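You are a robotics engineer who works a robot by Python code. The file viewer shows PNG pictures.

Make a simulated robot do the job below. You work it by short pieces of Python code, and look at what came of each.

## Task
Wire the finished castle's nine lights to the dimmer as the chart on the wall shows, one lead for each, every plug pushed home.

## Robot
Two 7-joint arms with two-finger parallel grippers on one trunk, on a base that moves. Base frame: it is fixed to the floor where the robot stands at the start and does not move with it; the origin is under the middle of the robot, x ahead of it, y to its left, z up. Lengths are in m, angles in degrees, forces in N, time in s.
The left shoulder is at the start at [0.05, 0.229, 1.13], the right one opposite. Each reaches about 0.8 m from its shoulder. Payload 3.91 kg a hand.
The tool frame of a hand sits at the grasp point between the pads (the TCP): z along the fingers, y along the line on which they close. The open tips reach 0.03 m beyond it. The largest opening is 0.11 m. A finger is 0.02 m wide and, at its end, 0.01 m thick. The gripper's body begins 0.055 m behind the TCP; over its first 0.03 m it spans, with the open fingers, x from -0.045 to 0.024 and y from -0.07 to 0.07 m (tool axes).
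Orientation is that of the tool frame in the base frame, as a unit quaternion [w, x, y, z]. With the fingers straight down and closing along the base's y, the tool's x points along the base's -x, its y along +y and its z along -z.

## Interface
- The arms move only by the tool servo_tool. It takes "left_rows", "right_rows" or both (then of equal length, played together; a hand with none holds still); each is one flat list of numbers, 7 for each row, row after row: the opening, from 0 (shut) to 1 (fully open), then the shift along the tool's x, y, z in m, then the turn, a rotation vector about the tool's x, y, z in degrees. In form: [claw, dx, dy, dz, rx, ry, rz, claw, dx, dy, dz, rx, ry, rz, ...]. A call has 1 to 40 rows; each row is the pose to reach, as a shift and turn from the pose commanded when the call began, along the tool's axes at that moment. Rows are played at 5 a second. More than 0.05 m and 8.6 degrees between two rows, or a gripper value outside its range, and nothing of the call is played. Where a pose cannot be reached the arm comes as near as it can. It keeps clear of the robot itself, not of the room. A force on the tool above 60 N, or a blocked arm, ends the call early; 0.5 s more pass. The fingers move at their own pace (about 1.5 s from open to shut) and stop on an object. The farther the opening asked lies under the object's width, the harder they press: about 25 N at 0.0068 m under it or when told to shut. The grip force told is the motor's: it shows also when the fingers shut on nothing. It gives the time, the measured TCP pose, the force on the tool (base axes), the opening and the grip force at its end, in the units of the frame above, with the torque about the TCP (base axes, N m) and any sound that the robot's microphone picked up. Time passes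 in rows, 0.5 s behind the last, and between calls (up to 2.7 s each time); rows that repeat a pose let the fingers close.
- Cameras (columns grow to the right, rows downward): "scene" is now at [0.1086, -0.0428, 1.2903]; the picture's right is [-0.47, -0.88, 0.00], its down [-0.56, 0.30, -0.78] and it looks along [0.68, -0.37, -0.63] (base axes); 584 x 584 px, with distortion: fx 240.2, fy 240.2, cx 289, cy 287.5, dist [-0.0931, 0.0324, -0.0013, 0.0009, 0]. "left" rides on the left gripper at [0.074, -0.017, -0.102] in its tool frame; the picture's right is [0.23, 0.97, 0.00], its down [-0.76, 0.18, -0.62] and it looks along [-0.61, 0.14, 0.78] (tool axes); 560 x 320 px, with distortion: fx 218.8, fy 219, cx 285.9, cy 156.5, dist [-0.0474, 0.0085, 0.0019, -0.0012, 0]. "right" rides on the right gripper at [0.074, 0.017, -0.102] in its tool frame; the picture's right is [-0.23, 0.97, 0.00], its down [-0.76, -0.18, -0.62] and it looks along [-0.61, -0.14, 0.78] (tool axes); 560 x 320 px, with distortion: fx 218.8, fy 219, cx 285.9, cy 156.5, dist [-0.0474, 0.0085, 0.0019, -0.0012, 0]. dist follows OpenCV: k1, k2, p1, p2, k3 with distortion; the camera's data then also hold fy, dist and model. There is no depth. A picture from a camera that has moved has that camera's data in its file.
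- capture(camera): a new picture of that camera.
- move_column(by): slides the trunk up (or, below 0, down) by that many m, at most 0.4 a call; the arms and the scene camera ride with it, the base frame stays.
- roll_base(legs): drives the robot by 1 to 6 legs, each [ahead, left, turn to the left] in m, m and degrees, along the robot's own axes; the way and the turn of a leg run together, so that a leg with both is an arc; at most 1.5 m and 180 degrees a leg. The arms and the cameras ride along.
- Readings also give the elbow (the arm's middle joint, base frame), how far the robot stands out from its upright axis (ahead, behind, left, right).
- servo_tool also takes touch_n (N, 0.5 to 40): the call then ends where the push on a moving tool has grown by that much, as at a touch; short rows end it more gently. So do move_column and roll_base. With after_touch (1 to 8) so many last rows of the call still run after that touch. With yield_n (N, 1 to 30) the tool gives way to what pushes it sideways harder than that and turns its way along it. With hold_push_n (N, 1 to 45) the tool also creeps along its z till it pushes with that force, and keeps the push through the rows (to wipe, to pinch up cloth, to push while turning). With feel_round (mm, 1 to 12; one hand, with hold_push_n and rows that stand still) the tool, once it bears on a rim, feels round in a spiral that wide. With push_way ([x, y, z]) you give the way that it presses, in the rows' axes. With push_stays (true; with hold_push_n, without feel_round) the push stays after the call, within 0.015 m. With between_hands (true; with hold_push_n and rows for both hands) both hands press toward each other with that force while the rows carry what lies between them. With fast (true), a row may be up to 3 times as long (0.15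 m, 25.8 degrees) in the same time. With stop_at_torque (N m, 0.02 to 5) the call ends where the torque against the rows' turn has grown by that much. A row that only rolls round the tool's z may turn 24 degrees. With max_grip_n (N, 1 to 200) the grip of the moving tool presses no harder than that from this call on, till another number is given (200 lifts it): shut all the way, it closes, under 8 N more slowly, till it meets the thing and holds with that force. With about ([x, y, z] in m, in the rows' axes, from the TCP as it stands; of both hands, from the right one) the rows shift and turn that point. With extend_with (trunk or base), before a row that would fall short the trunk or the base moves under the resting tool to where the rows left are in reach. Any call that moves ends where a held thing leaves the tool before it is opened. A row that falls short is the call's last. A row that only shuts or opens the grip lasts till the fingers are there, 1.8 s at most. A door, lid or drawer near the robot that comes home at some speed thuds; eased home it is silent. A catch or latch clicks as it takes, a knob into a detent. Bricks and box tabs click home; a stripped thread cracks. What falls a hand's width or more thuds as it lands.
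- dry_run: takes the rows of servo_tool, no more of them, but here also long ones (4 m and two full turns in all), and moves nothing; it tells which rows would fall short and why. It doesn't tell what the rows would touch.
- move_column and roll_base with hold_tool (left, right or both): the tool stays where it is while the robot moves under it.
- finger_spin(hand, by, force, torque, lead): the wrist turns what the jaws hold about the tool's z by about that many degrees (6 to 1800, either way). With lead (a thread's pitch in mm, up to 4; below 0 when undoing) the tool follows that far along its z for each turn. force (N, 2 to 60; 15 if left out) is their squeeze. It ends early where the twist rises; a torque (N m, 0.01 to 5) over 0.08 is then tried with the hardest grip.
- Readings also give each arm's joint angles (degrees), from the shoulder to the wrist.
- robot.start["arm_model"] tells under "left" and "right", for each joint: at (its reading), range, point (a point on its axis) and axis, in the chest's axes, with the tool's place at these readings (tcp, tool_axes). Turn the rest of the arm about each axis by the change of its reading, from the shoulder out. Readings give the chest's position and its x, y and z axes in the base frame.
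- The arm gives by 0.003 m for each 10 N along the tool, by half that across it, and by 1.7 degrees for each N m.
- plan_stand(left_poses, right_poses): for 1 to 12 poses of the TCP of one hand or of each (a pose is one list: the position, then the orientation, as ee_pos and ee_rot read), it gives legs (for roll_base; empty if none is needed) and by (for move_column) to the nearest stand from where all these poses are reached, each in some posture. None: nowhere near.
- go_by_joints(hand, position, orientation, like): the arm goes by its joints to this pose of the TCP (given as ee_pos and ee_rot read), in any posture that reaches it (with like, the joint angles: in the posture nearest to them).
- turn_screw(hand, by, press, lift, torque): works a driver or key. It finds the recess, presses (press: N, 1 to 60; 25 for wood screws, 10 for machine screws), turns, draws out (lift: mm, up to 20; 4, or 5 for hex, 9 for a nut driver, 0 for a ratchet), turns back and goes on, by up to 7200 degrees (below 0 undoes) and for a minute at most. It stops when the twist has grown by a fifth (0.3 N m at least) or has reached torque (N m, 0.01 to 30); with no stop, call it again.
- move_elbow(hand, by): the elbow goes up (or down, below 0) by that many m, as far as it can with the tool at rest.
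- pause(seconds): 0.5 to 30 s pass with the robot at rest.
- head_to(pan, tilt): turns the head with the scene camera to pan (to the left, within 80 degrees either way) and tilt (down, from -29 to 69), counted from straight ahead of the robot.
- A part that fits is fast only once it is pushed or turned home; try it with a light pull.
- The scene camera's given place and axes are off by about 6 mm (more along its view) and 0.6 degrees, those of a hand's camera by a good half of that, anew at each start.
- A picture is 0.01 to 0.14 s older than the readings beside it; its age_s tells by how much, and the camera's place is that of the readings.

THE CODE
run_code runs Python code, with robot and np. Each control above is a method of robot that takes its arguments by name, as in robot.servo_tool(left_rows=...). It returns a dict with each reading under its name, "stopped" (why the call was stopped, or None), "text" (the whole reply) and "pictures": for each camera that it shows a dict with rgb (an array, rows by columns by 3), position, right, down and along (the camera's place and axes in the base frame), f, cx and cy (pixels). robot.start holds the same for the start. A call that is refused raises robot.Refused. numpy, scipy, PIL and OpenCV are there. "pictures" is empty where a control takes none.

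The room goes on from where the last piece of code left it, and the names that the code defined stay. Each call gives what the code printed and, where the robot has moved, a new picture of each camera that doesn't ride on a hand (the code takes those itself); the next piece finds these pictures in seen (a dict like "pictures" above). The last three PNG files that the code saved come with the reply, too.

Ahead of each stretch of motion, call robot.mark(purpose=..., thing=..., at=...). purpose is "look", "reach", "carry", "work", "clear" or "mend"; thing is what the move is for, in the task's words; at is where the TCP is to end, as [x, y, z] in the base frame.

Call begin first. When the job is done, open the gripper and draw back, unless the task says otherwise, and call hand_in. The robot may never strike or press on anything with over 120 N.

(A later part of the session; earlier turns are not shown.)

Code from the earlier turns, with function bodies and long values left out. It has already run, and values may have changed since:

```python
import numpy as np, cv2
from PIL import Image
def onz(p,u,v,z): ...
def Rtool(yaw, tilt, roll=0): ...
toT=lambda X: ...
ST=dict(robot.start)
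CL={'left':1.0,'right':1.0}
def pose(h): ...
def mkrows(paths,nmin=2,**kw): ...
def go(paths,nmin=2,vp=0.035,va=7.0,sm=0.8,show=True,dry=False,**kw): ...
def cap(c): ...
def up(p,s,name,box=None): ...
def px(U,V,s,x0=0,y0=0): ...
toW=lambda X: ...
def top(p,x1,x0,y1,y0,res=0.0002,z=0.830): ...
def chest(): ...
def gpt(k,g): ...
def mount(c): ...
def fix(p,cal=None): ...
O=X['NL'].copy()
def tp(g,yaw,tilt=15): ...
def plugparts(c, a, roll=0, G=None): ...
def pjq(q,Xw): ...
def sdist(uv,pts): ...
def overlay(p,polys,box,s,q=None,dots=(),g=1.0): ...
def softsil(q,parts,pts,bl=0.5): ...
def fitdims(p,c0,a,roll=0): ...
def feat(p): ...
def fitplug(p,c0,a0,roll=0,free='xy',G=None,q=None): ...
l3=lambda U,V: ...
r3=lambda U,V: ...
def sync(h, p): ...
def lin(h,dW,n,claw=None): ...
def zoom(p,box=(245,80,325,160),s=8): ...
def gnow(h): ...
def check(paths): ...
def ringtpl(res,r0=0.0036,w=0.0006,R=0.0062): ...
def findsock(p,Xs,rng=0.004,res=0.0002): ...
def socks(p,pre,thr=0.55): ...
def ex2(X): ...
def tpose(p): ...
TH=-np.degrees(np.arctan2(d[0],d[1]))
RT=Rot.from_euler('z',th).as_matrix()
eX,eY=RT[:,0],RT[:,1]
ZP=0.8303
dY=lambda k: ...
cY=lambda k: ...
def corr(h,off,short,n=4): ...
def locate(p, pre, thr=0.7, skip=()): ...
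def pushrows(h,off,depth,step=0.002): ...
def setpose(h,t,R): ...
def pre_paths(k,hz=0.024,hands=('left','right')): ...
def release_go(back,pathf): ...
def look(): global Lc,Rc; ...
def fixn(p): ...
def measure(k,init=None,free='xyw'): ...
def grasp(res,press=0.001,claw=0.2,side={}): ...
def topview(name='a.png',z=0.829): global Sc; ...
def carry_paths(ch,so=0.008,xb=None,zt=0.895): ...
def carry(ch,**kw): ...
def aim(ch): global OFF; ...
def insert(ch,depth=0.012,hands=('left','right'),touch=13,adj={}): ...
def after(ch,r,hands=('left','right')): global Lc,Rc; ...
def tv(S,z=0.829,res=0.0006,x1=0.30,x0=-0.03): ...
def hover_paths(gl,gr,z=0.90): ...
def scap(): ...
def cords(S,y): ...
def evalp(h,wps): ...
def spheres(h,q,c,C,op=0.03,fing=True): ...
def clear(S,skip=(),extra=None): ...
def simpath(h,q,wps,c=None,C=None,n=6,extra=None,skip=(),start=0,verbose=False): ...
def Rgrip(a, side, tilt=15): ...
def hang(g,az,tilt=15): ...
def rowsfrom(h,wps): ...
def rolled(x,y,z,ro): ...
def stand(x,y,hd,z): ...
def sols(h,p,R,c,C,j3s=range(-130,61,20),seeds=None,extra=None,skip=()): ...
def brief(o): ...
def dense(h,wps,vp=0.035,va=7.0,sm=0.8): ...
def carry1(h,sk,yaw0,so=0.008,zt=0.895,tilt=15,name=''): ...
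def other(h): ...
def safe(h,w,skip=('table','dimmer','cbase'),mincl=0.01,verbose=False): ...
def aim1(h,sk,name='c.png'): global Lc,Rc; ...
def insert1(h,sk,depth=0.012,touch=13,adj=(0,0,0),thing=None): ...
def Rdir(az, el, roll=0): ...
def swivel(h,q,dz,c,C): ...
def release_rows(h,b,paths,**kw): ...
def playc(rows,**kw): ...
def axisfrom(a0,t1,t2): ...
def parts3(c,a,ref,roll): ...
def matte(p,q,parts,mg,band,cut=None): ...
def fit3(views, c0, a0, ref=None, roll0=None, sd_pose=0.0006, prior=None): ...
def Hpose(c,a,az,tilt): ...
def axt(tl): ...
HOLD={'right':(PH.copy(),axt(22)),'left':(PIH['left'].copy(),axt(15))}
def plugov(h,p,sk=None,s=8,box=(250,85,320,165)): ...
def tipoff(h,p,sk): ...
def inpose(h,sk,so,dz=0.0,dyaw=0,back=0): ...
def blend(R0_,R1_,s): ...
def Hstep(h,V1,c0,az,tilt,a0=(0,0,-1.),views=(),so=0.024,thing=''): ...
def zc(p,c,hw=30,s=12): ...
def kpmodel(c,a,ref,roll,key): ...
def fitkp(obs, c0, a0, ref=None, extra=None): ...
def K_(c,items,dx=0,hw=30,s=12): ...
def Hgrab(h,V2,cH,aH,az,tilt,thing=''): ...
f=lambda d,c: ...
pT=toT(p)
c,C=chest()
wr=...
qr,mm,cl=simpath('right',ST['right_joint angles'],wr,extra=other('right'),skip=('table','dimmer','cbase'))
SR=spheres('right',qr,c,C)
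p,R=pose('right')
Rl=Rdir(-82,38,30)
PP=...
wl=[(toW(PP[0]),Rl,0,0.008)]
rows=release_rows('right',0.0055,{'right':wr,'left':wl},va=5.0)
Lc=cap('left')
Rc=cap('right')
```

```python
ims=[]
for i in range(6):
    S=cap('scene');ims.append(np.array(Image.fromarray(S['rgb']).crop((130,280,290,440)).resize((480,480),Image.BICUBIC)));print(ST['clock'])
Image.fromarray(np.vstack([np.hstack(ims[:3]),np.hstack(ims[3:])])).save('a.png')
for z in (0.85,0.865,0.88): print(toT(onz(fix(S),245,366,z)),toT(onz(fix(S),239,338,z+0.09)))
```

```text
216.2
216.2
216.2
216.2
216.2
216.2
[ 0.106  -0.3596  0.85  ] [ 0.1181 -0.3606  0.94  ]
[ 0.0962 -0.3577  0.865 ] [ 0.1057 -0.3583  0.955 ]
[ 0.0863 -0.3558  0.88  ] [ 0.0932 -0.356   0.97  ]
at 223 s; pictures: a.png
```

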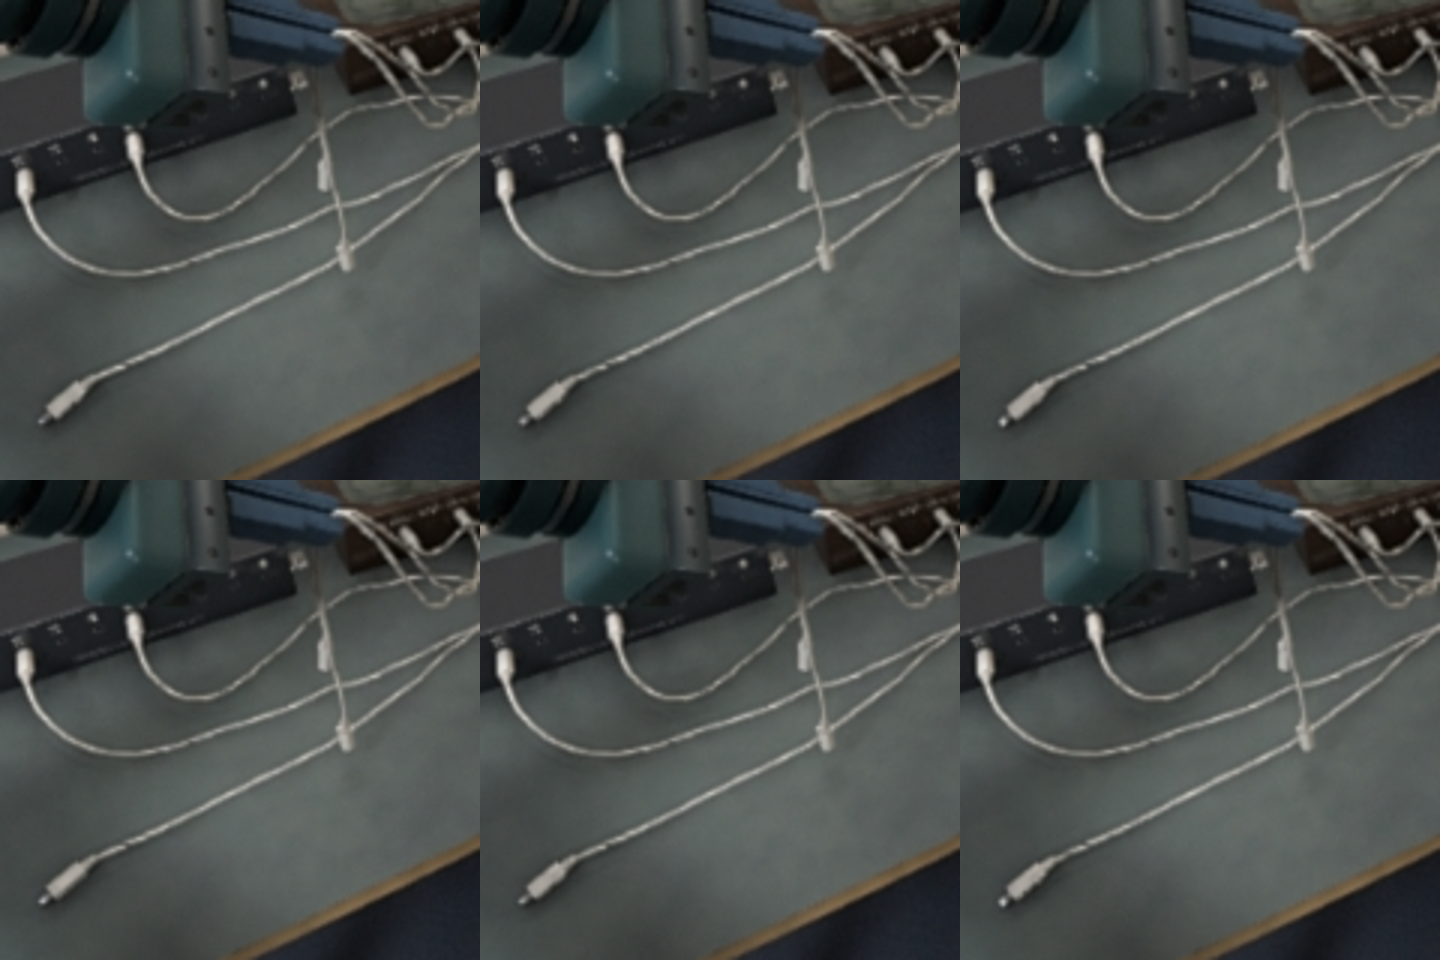

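```python
PP2=np.array([[0.086,-0.356,1.07],[0.062,-0.395,1.03],[0.04,-0.435,0.985],[0.052,-0.495,0.92],[0.08,-0.55,0.872]])
wl=[(toW(P),Rl,0,0.011) for P in PP2]
safe('left',wl)
robot.mark(purpose='mend',thing='free ends of leads 4 and 6, laid on the table',at=list(wl[-1][0]))
go({'left':wl})
ims=[]
for i in range(3):
    S=cap('scene');ims.append(tv(S,res=0.0008,x1=0.32))
Image.fromarray(np.vstack(ims)).save('a.png');Lc=cap('left');up(Lc,2.5,'b.png')
```

```text
left [ 58. -13. -88.  63.  65. -33. 141.] ((9.608888258506111, 2), (0.06509367937523534, 'other arm'))
t 229.8 stopped: None
  extra {"left joints allow a turn about the tool's z of": [330.0, -50.0]}
  left [0.5056, -0.5116, 0.8713] F [-1.1, 0.1, -0.5] op 0.0022 25.0 q [ 55. -14. -84.  63.  62. -36. 139.] elb [0.4459, -0.068, 1.0174]
  right [0.6497, -0.6084, 0.9938] F [0.3, 0.5, 0.1] op 0.0237 0.1 q [ 56.  54. -44.  92.  56. -90.  40.] elb [0.3036, -0.6656, 1.0899]
at 232 s; pictures: scene, a.png, b.png
```

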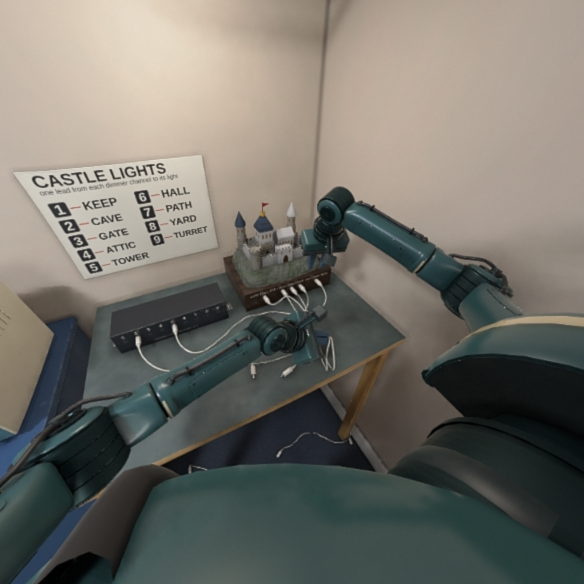

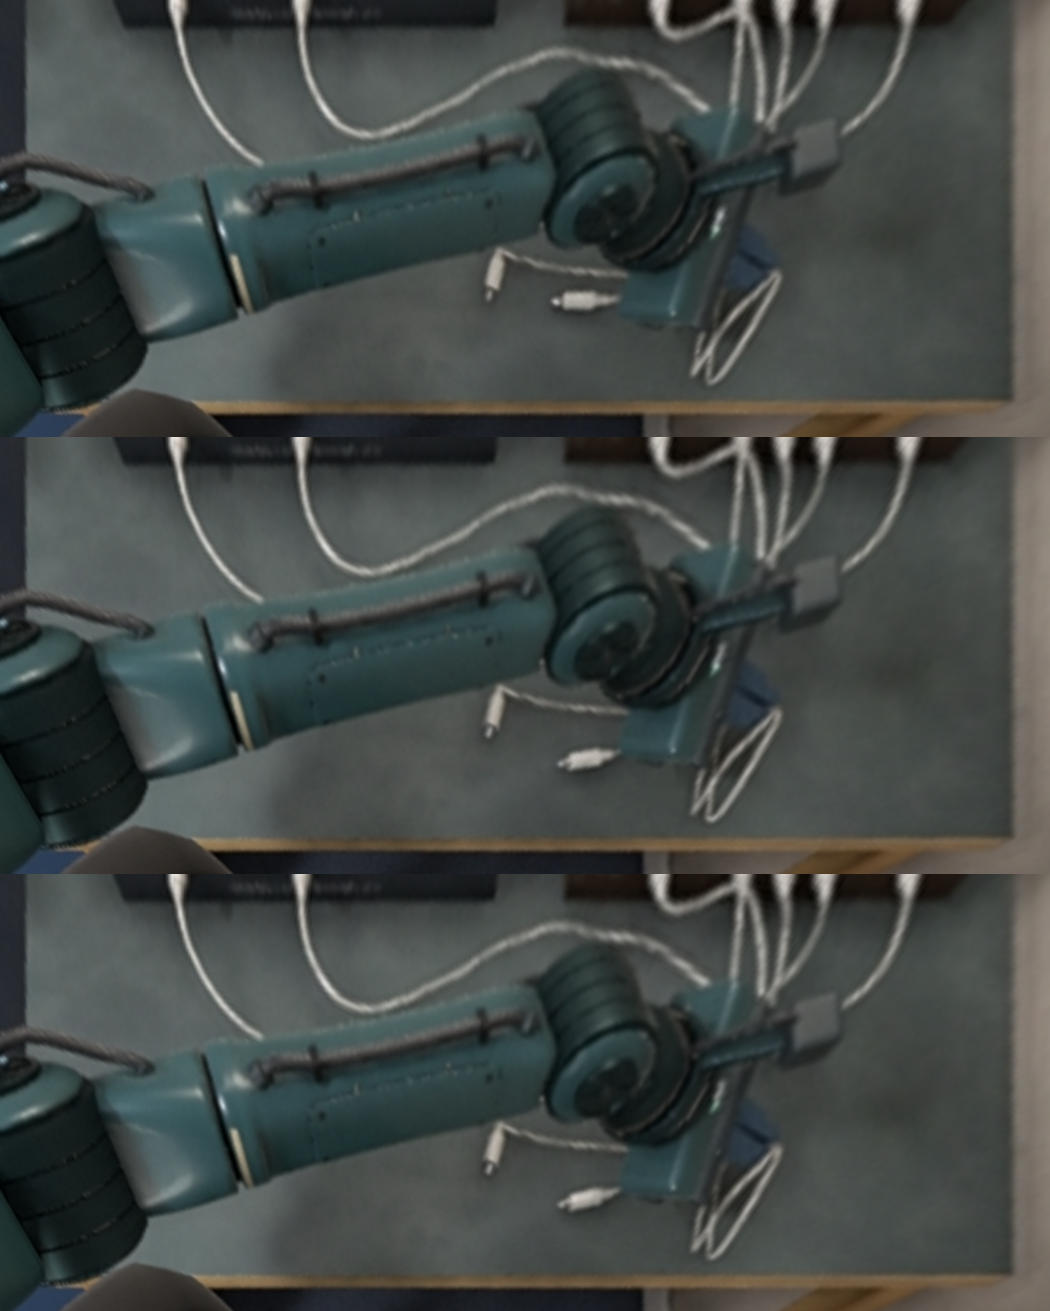

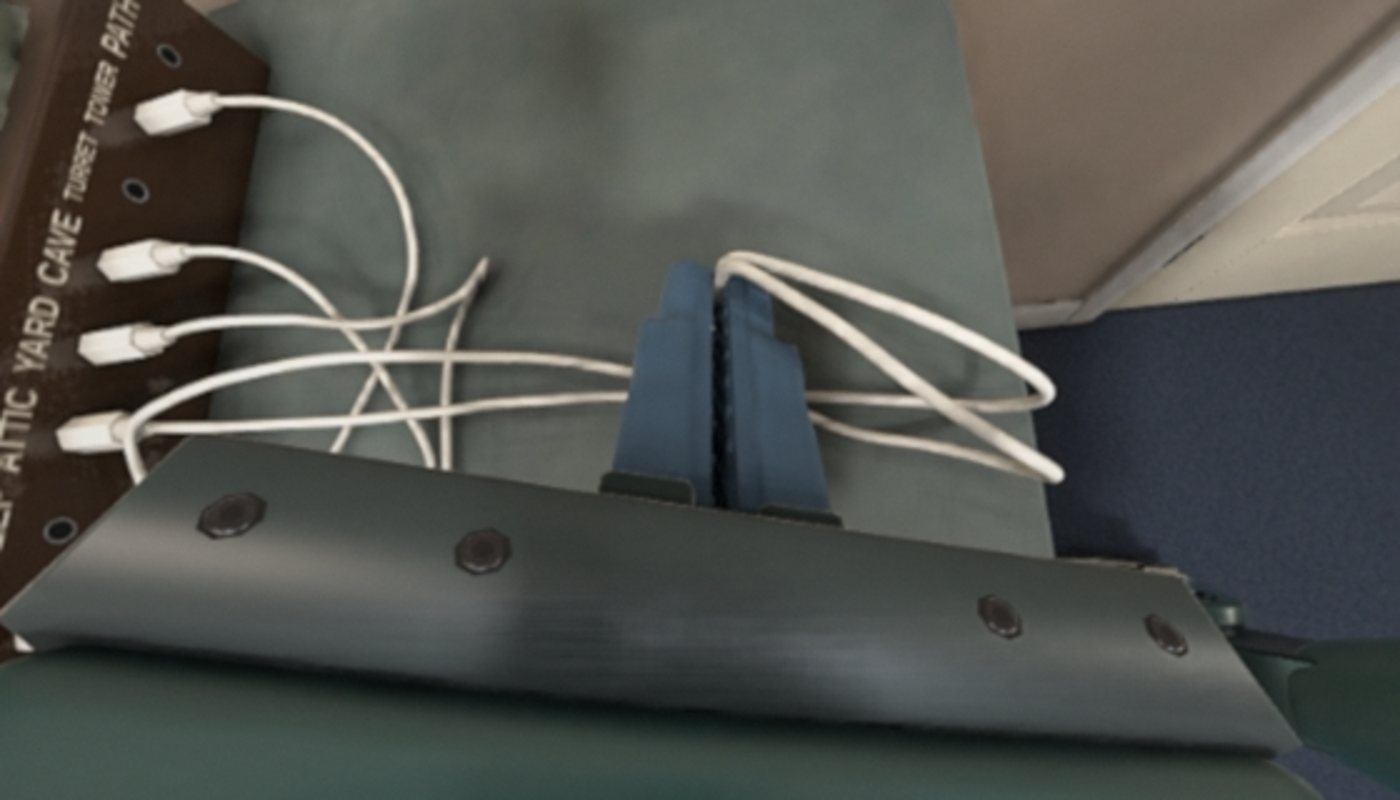

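```python
ims=[]
for i in range(4):
    S=cap('scene');ims.append(top(S,0.16,-0.01,-0.30,-0.62,res=0.0005,z=0.83))
Image.fromarray(np.vstack([np.hstack(ims[:2]),np.hstack(ims[2:])])).save('a.png')
for g,yaw in (([0.10,-0.375,ZP],165),([0.065,-0.445,ZP],105),([0.095,-0.14,ZP],120)):
    g=np.array(g)
    w=[tp([0.17,-0.56,0.97],yaw*0.3,22),tp(g+[0.01,-0.03,0.09],yaw*0.7),tp(g+[0,0,0.04],yaw),tp(g,yaw)]
    print(simpath('right',ST['right_joint angles'],w,skip=('table',),verbose=True))
```

```text
[ 50.  63. -42. 102.  83. -83. -18.] elbow [-0.142 -0.754  1.099] wrist [ 0.118 -0.621  1.167] (28.038861222924297, 6) (-0.006955485680564075, 'wall:2')
    [ 57.  41. -57. 103.  81. -97. -61.] elbow [-0.06  -0.675  1.06 ] wrist [ 0.134 -0.455  1.126] (18.01407165652074, 6) (-0.006955485680564075, 'wall:2')
    [  59.   31.  -67.   93.   79. -101. -107.] elbow [-0.03  -0.626  1.051] wrist [ 0.153 -0.389  1.076] (13.948061362255345, 6) (-0.006955485680564075, 'wall:2')
    [  56.   30.  -69.   90.   76.  -97. -110.] elbow [-0.036 -0.623  1.036] wrist [ 0.153 -0.389  1.036] (13.948061362255345, 6) (-0.006955485680564075, 'wall:2')
(array([  56.3039,   30.4175,  -69.358 ,   89.767 ,   75.5004,  -96.8259, -109.6238]), (13.948061362255345, 6), (-0.006955485680564075, 'wall:2'))
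    [ 49.  64. -42. 108.  75. -82.   4.] elbow [-0.147 -0.756  1.098] wrist [ 0.102 -0.602  1.167] (27.1130494981374, 6) (-0.008859101474540873, 'wall:2')
    [ 46.  61. -50. 120.  78. -86. -22.] elbow [-0.142 -0.746  1.079] wrist [ 0.059 -0.528  1.126] (23.905799328481734, 4) (-0.009525895358829015, 'wall:2')
    [ 46.  53. -56. 114.  78. -87. -53.] elbow [-0.12  -0.722  1.053] wrist [ 0.079 -0.498  1.076] (23.905799328481734, 4) (-0.009525895358829015, 'wall:2')
    [ 42.  52. -58. 110.  74. -82. -55.] elbow [-0.126 -0.718  1.04 ] wrist [ 0.079 -0.498  1.036] (23.905799328481734, 4) (-0.009525895358829015, 'wall:2')
(array([ 42.0071,  52.342 , -58.4522, 110.2558,  73.7088, -82.2408, -55.3531]), (23.905799328481734, 4), (-0.009525895358829015, 'wall:2'))
    [ 49.  64. -42. 106.  77. -82.  -2.] elbow [-0.146 -0.756  1.099] wrist [ 0.106 -0.607  1.167] (27.35066623492176, 6) (-0.008890841693349236, 'wall:2')
    [ 63.   7. -68.  91.  64. -92.  -9.] elbow [ 0.007 -0.501  1.049] wrist [ 0.099 -0.225  1.126] (22.421860585748945, 6) (-0.008890841693349236, 'wall:2')
    [ 63.   0. -74.  76.  71. -87. -49.] elbow [ 0.006 -0.463  1.048] wrist [ 0.123 -0.188  1.076] (22.421860585748945, 6) (-0.008890841693349236, 'wall:2')
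    [ 60.  -0. -76.  72.  69. -83. -52.] elbow [-0.002 -0.461  1.032] wrist [ 0.122 -0.188  1.036] (22.421860585748945, 6) (-0.008890841693349236, 'wall:2')
(array([ 59.7236,  -0.1754, -76.0567,  72.414 ,  68.7306, -83.3529, -51.7149]), (22.421860585748945, 6), (-0.008890841693349236, 'wall:2'))
at 236 s; pictures: a.png
```

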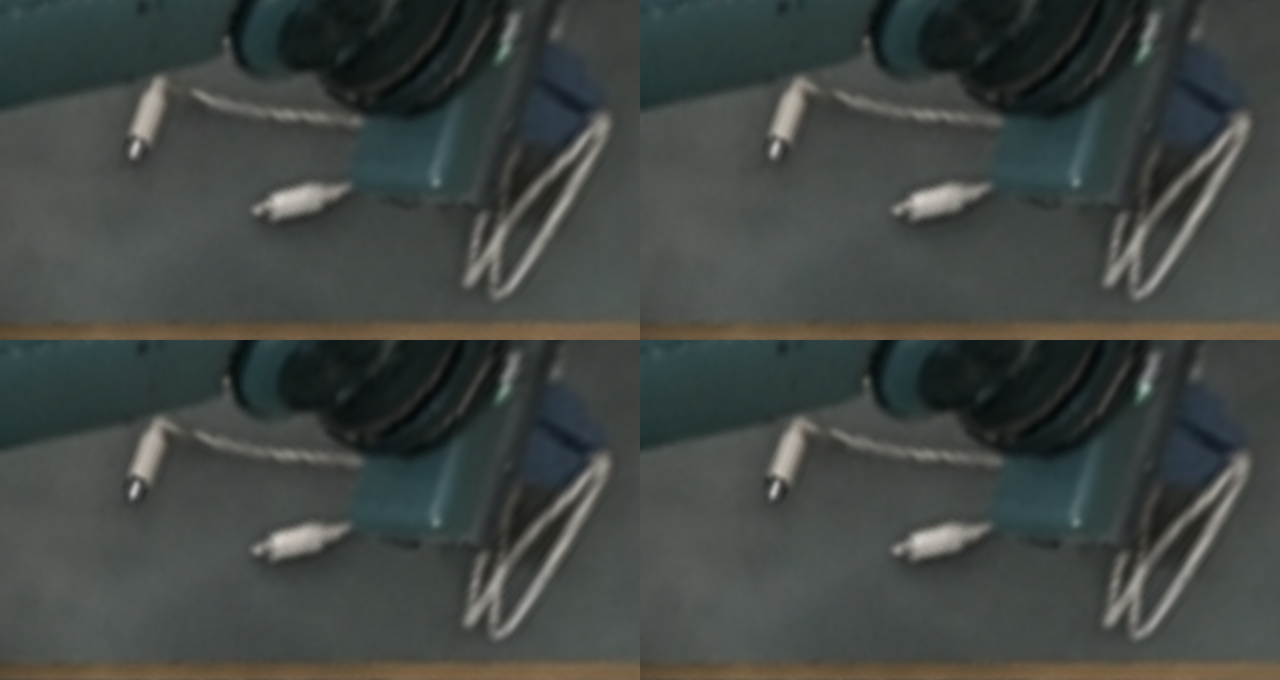

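```python
pl,Rl0=pose('left');plT=toT(pl)
Re=Rdir(-95,52,5)
wl=[(pl+Rl0[:,0]*0.03+[0,0,0.005],Rl0,0.3,0.012),(toW([0.06,-0.50,0.97]),Rl0,0.3),(toW([0.01,-0.25,0.98]),Rdir(-90,45,20),0.3),(toW([-0.06,-0.02,0.90]),Re,0.3)]
res=simpath('left',ST['left_joint angles'],wl,extra=other('left'),verbose=True);print(res)
d=np.array([0,0,-0.006]);setpose('left',pl+d,Rl0);CL['left']=0.3
rows=mkrows({'left':wl})['left'];rows[:,1:4]+=d@Rl0
rows=np.vstack([[0,*(d@Rl0),0,0,0],[0.3,*(d@Rl0),0,0,0],[0.3,*(d@Rl0),0,0,0],rows]);print(len(rows))
assert res[1][0]>2 and res[2][0]>0.008
robot.mark(purpose='clear',thing='cords of leads 4 and 6',at=list(wl[-1][0]))
playc({'left':rows})
Lc=cap('left');up(Lc,2.5,'b.png');topview('a.png')
```

```text
[ 57. -16. -83.  65.  60. -38. 144.] elbow [-0.031 -0.129  1.026] wrist [ 0.047 -0.42   1.014] (6.828776240120664, 2) (0.02252094314323073, 'table:17')
    [ 62.  -3. -79.  89.  58. -49. 154.] elbow [-0.003 -0.058  1.043] wrist [ 0.04  -0.352  1.087] (6.828776240120664, 2) (0.02252094314323073, 'table:17')
    [ 60.  43. -72. 127.  80. -56. 146.] elbow [-0.068  0.171  1.069] wrist [ 0.01  -0.116  1.114] (6.828776240120664, 2) (0.02252094314323073, 'table:17')
    [ 44.  88. -74. 130. 107. -49. 105.] elbow [-0.256  0.282  1.166] wrist [-0.05   0.097  1.05 ] (6.828776240120664, 2) (0.02252094314323073, 'table:17')
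(array([ 43.6668,  87.7802, -73.7441, 130.4757, 106.5479, -48.5951, 105.0679]), (6.828776240120664, 2), (0.02252094314323073, 'table:17'))
26
t 242.5 stopped: None
  extra {"left joints allow a turn about the tool's z of": [270.0, -60.0]}
  left [0.4274, 0.0311, 0.8984] F [-1.2, 0.7, -0.3] op 0.0335 0.1 q [ 44.  88. -74. 130. 107. -48. 104.] elb [0.27, 0.3558, 1.1673]
  right [0.6497, -0.6085, 0.9938] F [0.5, 0.0, 0.1] op 0.0237 0.1 q [ 56.  54. -44.  92.  56. -89.  40.] elb [0.3036, -0.6656, 1.0899]
at 244 s; pictures: scene, b.png, a.png
```

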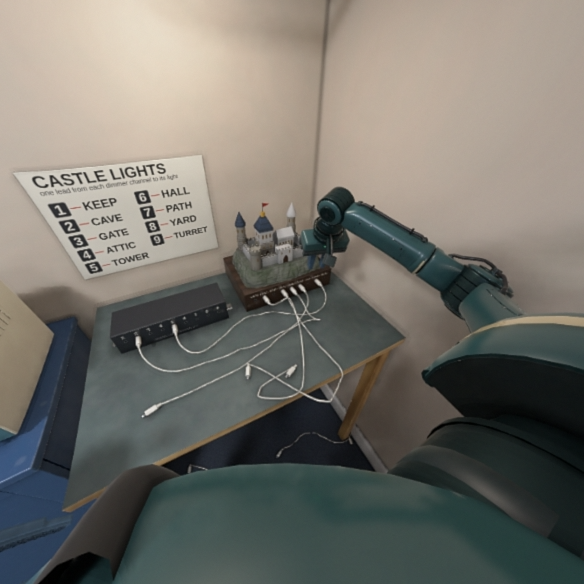

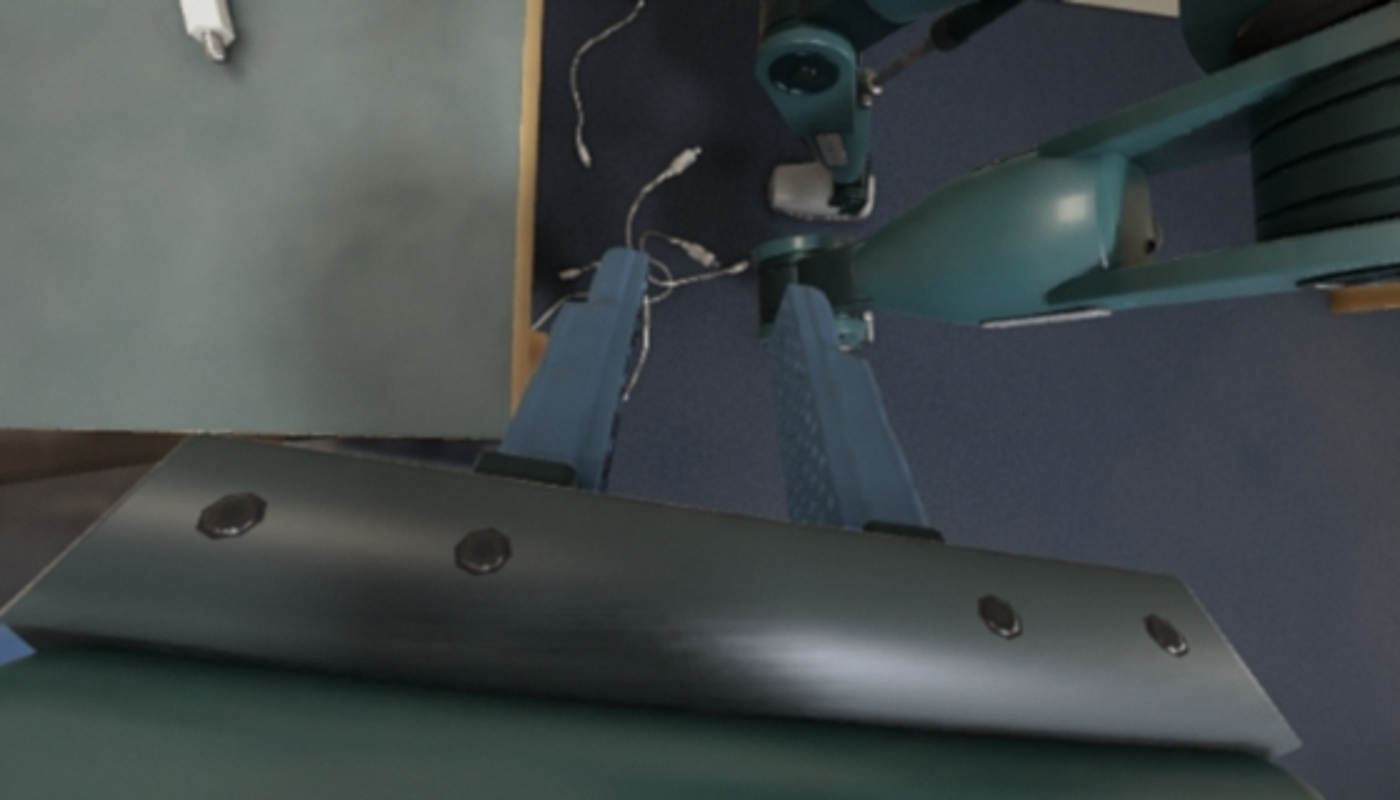

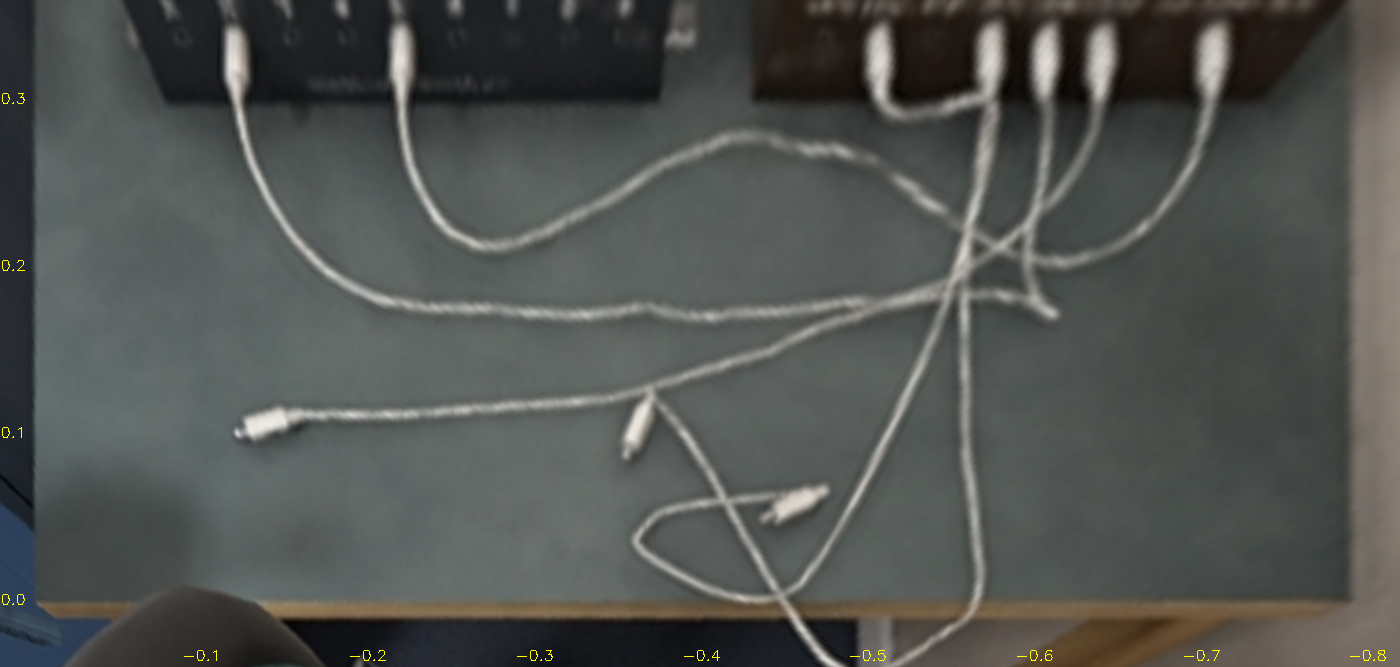

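```python
Ss=[cap('scene') for i in range(4)]
S=dict(Ss[-1]);S['rgb']=np.mean([s['rgb'] for s in Ss],0).astype('u1')
up(S,10,'a.png',box=(230,280,360,410))
Lc=cap('left');up(Lc,8,'b.png',box=(195,0,315,170))
q=fixn(Lc)
for u,v in ((685,160),(700,255),(740,268),(570,273),(585,155),(628,398),(535,328)): print((u,v),toT(onz(q,*px(u,v,2.5),0.005)).round(3))
for s in Ss:
    out=[]
    for c0,yaw in (([0.102,-0.365,ZP],152),([0.058,-0.458,ZP],118),([0.106,-0.14,ZP],105)):
        cc,a,e=fitplug(s,toW(c0),RT@[np.cos(np.radians(yaw)),np.sin(np.radians(yaw)),0],free='xyw');a=a@RT
        out.append((toT(cc)[:2].round(4),round(np.degrees(np.arctan2(a[1],a[0]))),round(e,2)))
    print(out)
```

```text
(685, 160) [-0.07  -0.44   0.005]
(700, 255) [-0.103 -0.263  0.005]
(740, 268) [-0.178 -0.243  0.005]
(570, 273) [ 0.133 -0.22   0.005]
(585, 155) [ 0.113 -0.439  0.005]
(628, 398) [0.022 0.005 0.005]
(535, 328) [ 0.193 -0.118  0.005]
[(array([ 0.1107, -0.3734]), 159, np.float64(0.19)), (array([ 0.058 , -0.4557]), 118, np.float64(0.17)), (array([ 0.108 , -0.1401]), 104, np.float64(0.17))]
[(array([ 0.1109, -0.3744]), 158, np.float64(0.29)), (array([ 0.058 , -0.4555]), 118, np.float64(0.2)), (array([ 0.1082, -0.1402]), 104, np.float64(0.17))]
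[(array([ 0.1112, -0.3748]), 157, np.float64(0.3)), (array([ 0.058 , -0.4555]), 118, np.float64(0.22)), (array([ 0.1084, -0.1401]), 103, np.float64(0.18))]
[(array([ 0.1107, -0.3748]), 158, np.float64(0.29)), (array([ 0.0578, -0.4557]), 119, np.float64(0.21)), (array([ 0.1086, -0.14  ]), 104, np.float64(0.18))]
at 248 s; pictures: a.png, b.png
```

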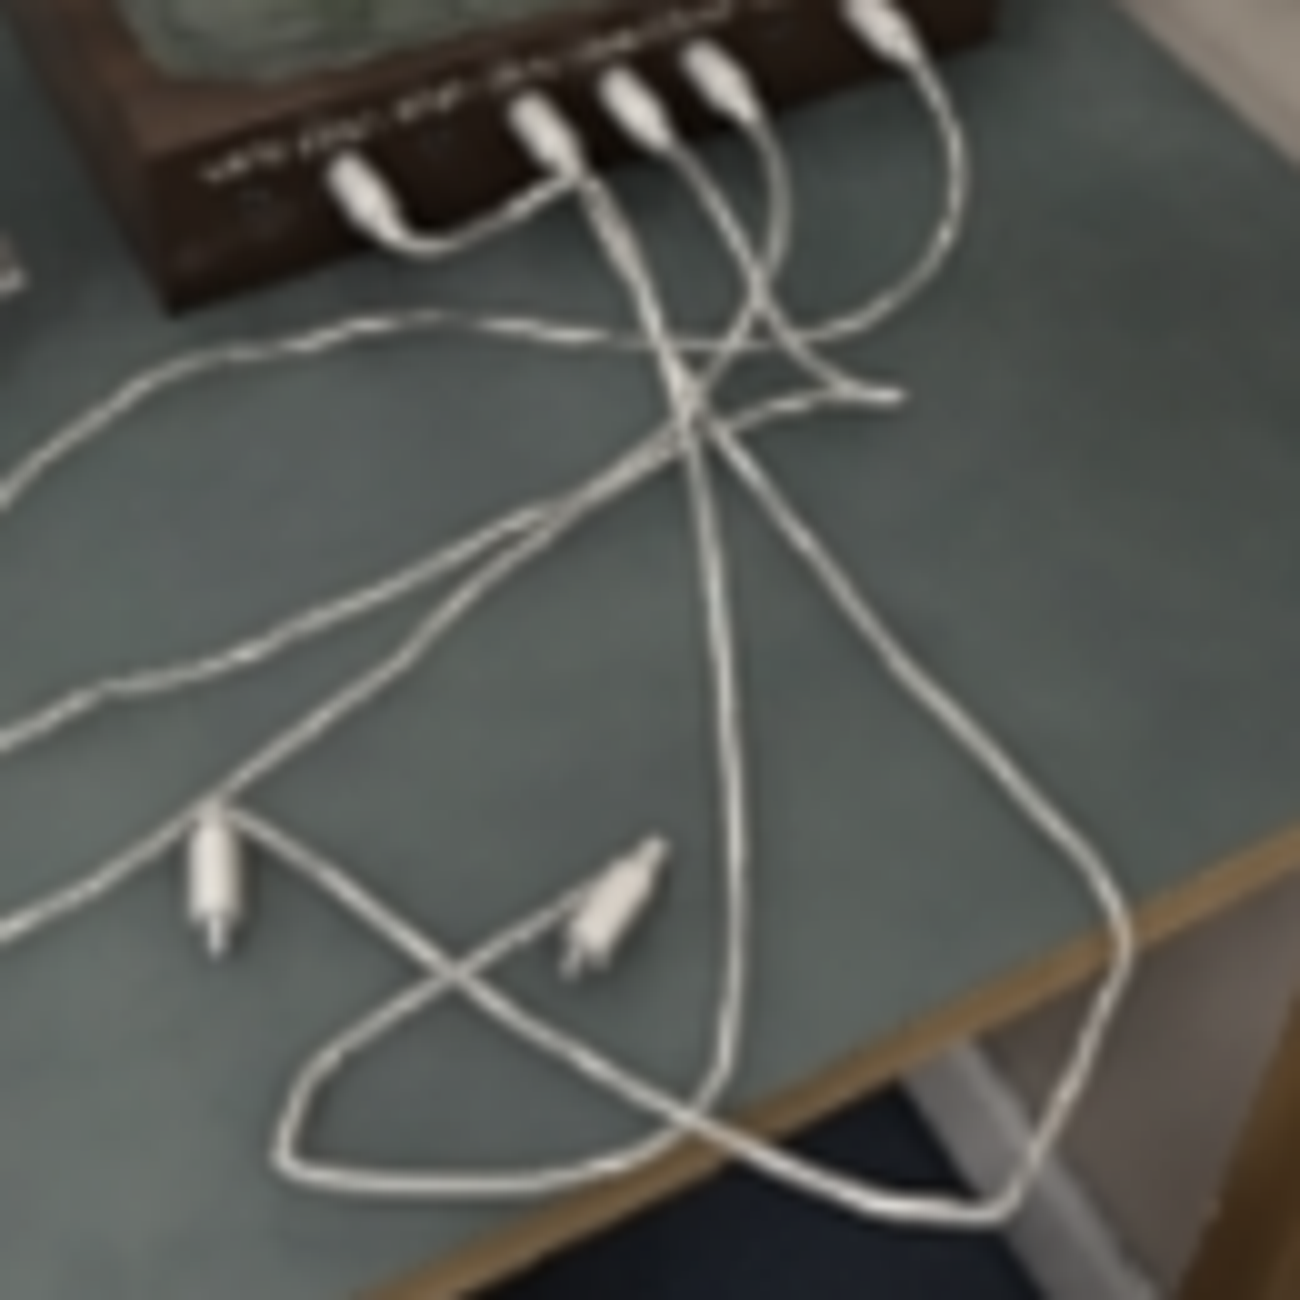

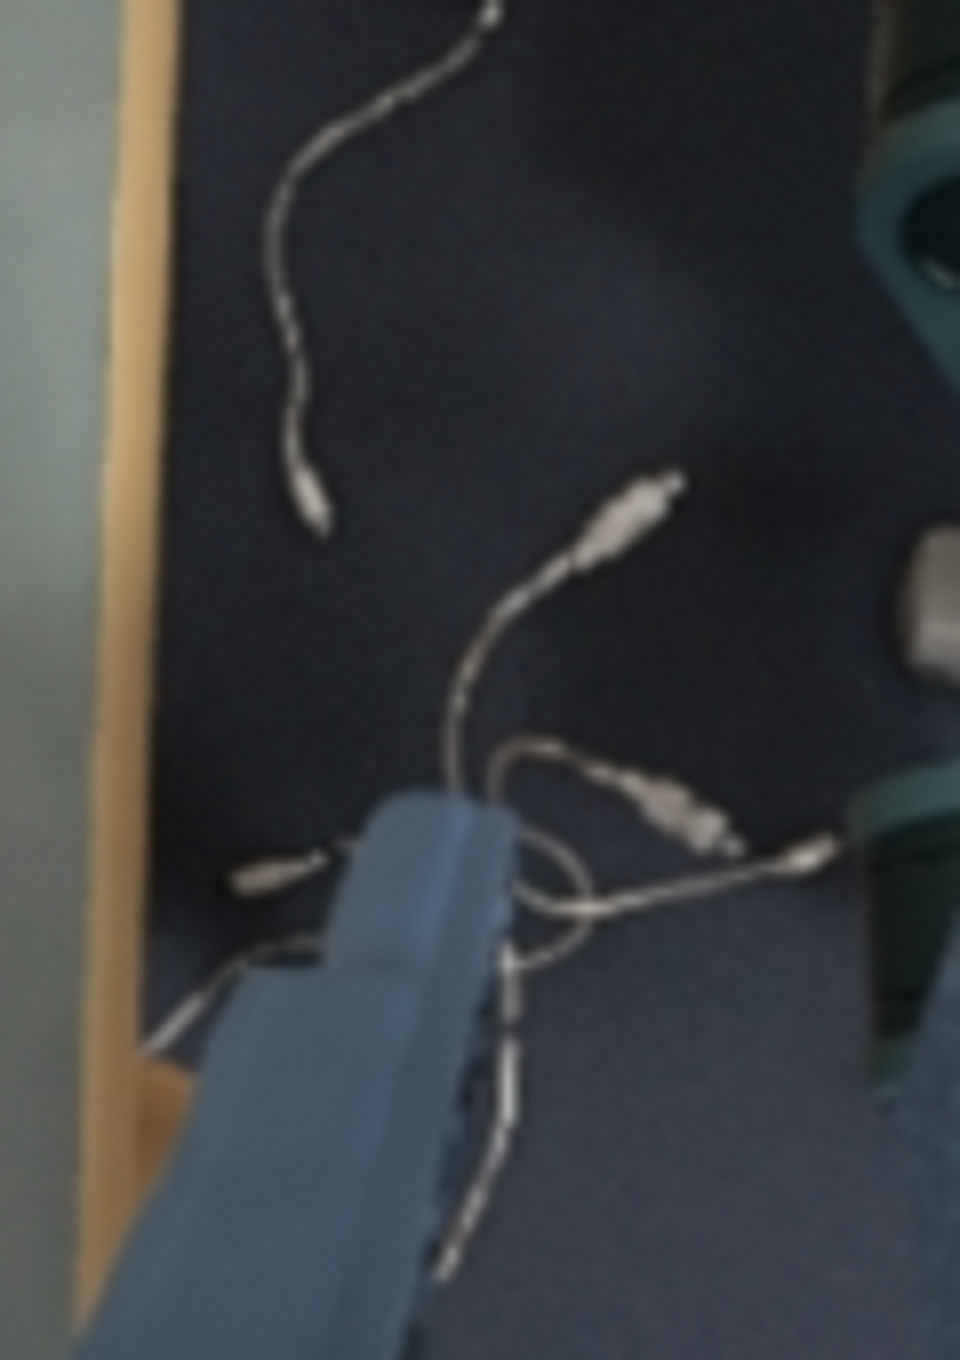

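```python
gA=toT(onz(fix(S),*px(215,868,10,230,280),ZP));print(gA)
gA=np.array([0.103,-0.368,ZP])
w=[(*tp([0.20,-0.53,0.97],25,20),0.22),(*tp(gA+[0.025,-0.04,0.10],105),0.22),(*tp(gA+[0,0,0.04],152),0.22,0.02)]
safe('right',w+[tp(gA,152)],verbose=True)
robot.mark(purpose='reach',thing='free plug of lead 4',at=list(tp(gA,152)[0]))
go({'right':w},va=7.5)
Rc=cap('right');up(Rc,2.5,'a.png')
def tfit(p,c0,yaw,name='b.png',z=ZP):
    q=fixn(p);best=None
    cc,a,e=fitplug(p,toW([c0[0],c0[1],z]),RT@[np.cos(np.radians(yaw)),np.sin(np.radians(yaw)),0],free='xyw',q=q)
    cc,a,e=fitplug(p,cc,a,free='xyw',q=q);aT=a@RT;yw=np.degrees(np.arctan2(aT[1],aT[0]))
    u=pjq(q,cc)[0].astype(int);box=(u[0]-40,u[1]-40,u[0]+40,u[1]+40)
    Image.fromarray(np.hstack([overlay(p,plugparts(cc,a,0,None),box,8,q=q),zoom(p,box)])).save(name)
    print('plug',toT(cc),'yaw',round(yw,1),'err',round(e,3));return toT(cc),yw
cA,yA=tfit(Rc,gA,152)
```

```text
[ 0.1114 -0.3749  0.8303]
    [ 55.  54. -46. 102.  68. -88.  13.] elbow [-0.103 -0.725  1.085] wrist [ 0.134 -0.561  1.17 ] (26.1707207645904, 6) (0.017357017541705114, 'wall:2')
    [ 59.  42. -57. 101.  81. -95. -52.] elbow [-0.057 -0.676  1.067] wrist [ 0.142 -0.461  1.136] (19.50181054811641, 6) (0.017357017541705114, 'wall:2')
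    [ 59.  32. -67.  94.  79. -98. -95.] elbow [-0.033 -0.63   1.05 ] wrist [ 0.152 -0.394  1.076] (17.013741579562748, 6) (0.017357017541705114, 'wall:2')
    [ 56.  31. -69.  90.  76. -94. -97.] elbow [-0.039 -0.626  1.036] wrist [ 0.152 -0.394  1.036] (17.013741579562748, 6) (0.017357017541705114, 'wall:2')
right [ 56.  31. -69.  90.  76. -94. -97.] ((17.013741579562748, 6), (0.017357017541705114, 'wall:2'))
t 253.9 stopped: None
  extra {"right joints allow a turn about the tool's z of": [270.0, -70.0]}
  left [0.4274, 0.0306, 0.8985] F [-0.2, 0.6, 0.5] op 0.0335 0.1 q [ 44.  88. -74. 131. 107. -48. 105.] elb [0.27, 0.3558, 1.1673]
  right [0.5566, -0.3391, 0.8904] F [-0.8, 0.3, -0.2] op 0.0237 0.0 q [ 58.  32. -66.  93.  79. -98. -95.] elb [0.3829, -0.5801, 1.0479]
plug [ 0.1093 -0.3731  0.8303] yaw 168.1 err 0.395
at 254 s; pictures: scene, a.png, b.png
```

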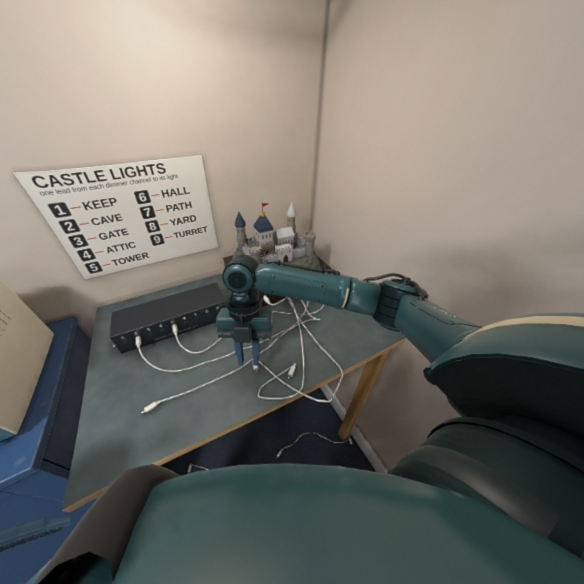

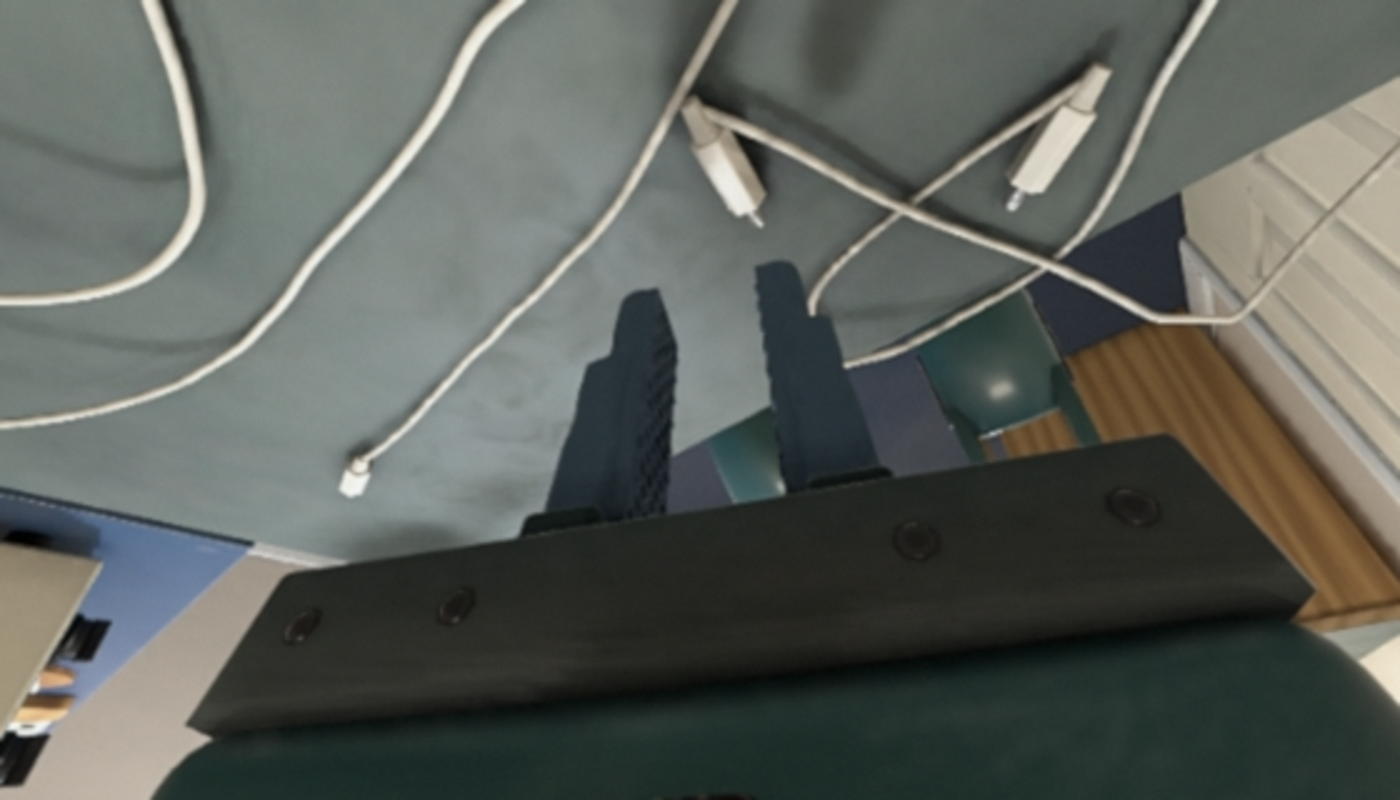

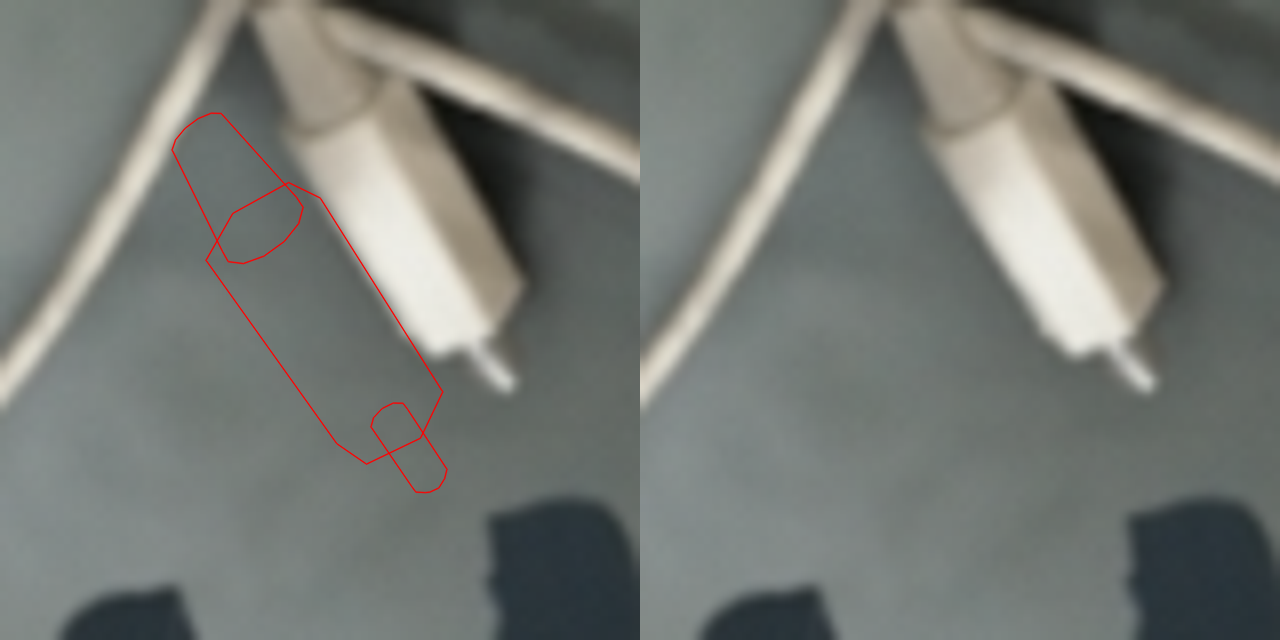

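```python
from scipy import ndimage as ndi
def blob(p,c0,yaw0,z=ZP,rad=0.03,res=0.0004):
    # thick bright thing near c0 on the plane z: centre and heading
    q=fixn(p) if p['cam']!='scene' else fix(p);n=int(2*rad/res);g=(np.arange(n)-n/2+0.5)*res
    Xg,Yg=np.meshgrid(c0[0]+g,c0[1]+g,indexing='ij');P=np.c_[Xg.ravel(),Yg.ravel(),np.full(n*n,z)]@RT.T+O
    uv=pjq(q,P).astype('f4');I=cv2.remap(feat(p).astype('f4'),uv[:,0].reshape(n,n),uv[:,1].reshape(n,n),cv2.INTER_LINEAR)
    bg=np.median(I);fg=np.percentile(I,97.5);M=ndi.binary_opening(I>bg+0.35*(fg-bg),structure=np.hypot(*np.mgrid[-9:10,-9:10])<=9)
    L,k=ndi.label(M);assert k>0
    cs=np.array(ndi.center_of_mass(M,L,range(1,k+1)));i=np.argmin(np.hypot(*(cs-n/2).T))+1
    pts=np.c_[Xg[L==i],Yg[L==i]];m=pts.mean(0);v=np.linalg.svd(pts-m,full_matrices=False)[2][0]
    if v@[np.cos(np.radians(yaw0)),np.sin(np.radians(yaw0))]<0: v=-v
    yw=np.degrees(np.arctan2(v[1],v[0]));return m+v*0.002,yaw0+(yw-yaw0+180)%360-180
def tfit(p,c0,yaw,name='b.png',z=ZP,coarse=True):
    q=fixn(p)
    if coarse: c0,yaw=blob(p,c0,yaw,z)
    cc,a,e=fitplug(p,toW([c0[0],c0[1],z]),RT@[np.cos(np.radians(yaw)),np.sin(np.radians(yaw)),0],free='xyw',q=q)
    cc,a,e=fitplug(p,cc,a,free='xyw',q=q);aT=a@RT;yw=np.degrees(np.arctan2(aT[1],aT[0]));yw=yaw+(yw-yaw+180)%360-180
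    u=pjq(q,cc)[0].astype(int);box=(u[0]-40,u[1]-40,u[0]+40,u[1]+40)
    if name: Image.fromarray(np.hstack([overlay(p,plugparts(cc,a,0,None),box,8,q=q),zoom(p,box)])).save(name)
    print('plug',toT(cc),'yaw',round(yw,1),'err',round(e,3),'coarse',np.round(c0[:2],4),round(yaw));return toT(cc),yw
cA,yA=tfit(Rc,[0.113,-0.385],165)
for i in range(3):
    Rc=cap('right');cA,yA=tfit(Rc,cA,yA)
up(Rc,2.5,'a.png')
HOLD['right']=(np.array([-0.0022,0,0.0225]),axt(5))
w=[tp(cA,yA,5),tp(cA+[0,0,0.07],yA-15,5),tp([0.17,-0.28,0.91],70,5),inpose('right','d4',0.008,0.02,5,0.02),inpose('right','d4',0.008)]
safe('right',w,verbose=True)
```

```text
plug [ 0.1131 -0.3856  0.8303] yaw 167.1 err 0.212 coarse [ 0.1108 -0.3849] 167
plug [ 0.1144 -0.3899  0.8303] yaw 171.0 err 0.219 coarse [ 0.1114 -0.3892] 172
plug [ 0.1146 -0.3911  0.8303] yaw 172.0 err 0.211 coarse [ 0.114 -0.391] 169
plug [ 0.1149 -0.3923  0.8303] yaw 172.8 err 0.212 coarse [ 0.1144 -0.3923] 170
    [  58.   34.  -72.   96.   68.  -93. -115.] elbow [-0.041 -0.64   1.046] wrist [ 0.133 -0.395  1.042] (17.233364535259426, 6) (0.09880870543970388, 'castle:8')
    [  62.   35.  -67.  101.   74. -101.  -97.] elbow [-0.034 -0.646  1.067] wrist [ 0.132 -0.399  1.112] (14.448505873937748, 6) (0.09880870543970388, 'castle:8')
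    [  62.   14.  -61.   84.   60. -101.  -10.] elbow [ 0.001 -0.54   1.048] wrist [ 0.164 -0.297  1.122] (13.717330744805537, 6) (0.09880870543970388, 'castle:8')
    [ 68. -12. -57.  41.  44. -91.  40.] elbow [ 0.008 -0.401  1.081] wrist [ 0.231 -0.199  1.094] (11.012339275759388, 2) (0.09880870543970388, 'castle:8')
    [ 72. -20. -56.  20.  44. -82.  37.] elbow [ 0.002 -0.361  1.107] wrist [ 0.251 -0.196  1.074] (3.1942059833693364, 2) (0.09880870543970388, 'castle:8')
right [ 72. -20. -56.  20.  44. -82.  37.] ((3.1942059833693364, 2), (0.09880870543970388, 'castle:8'))
at 259 s; pictures: b.png, a.png
```

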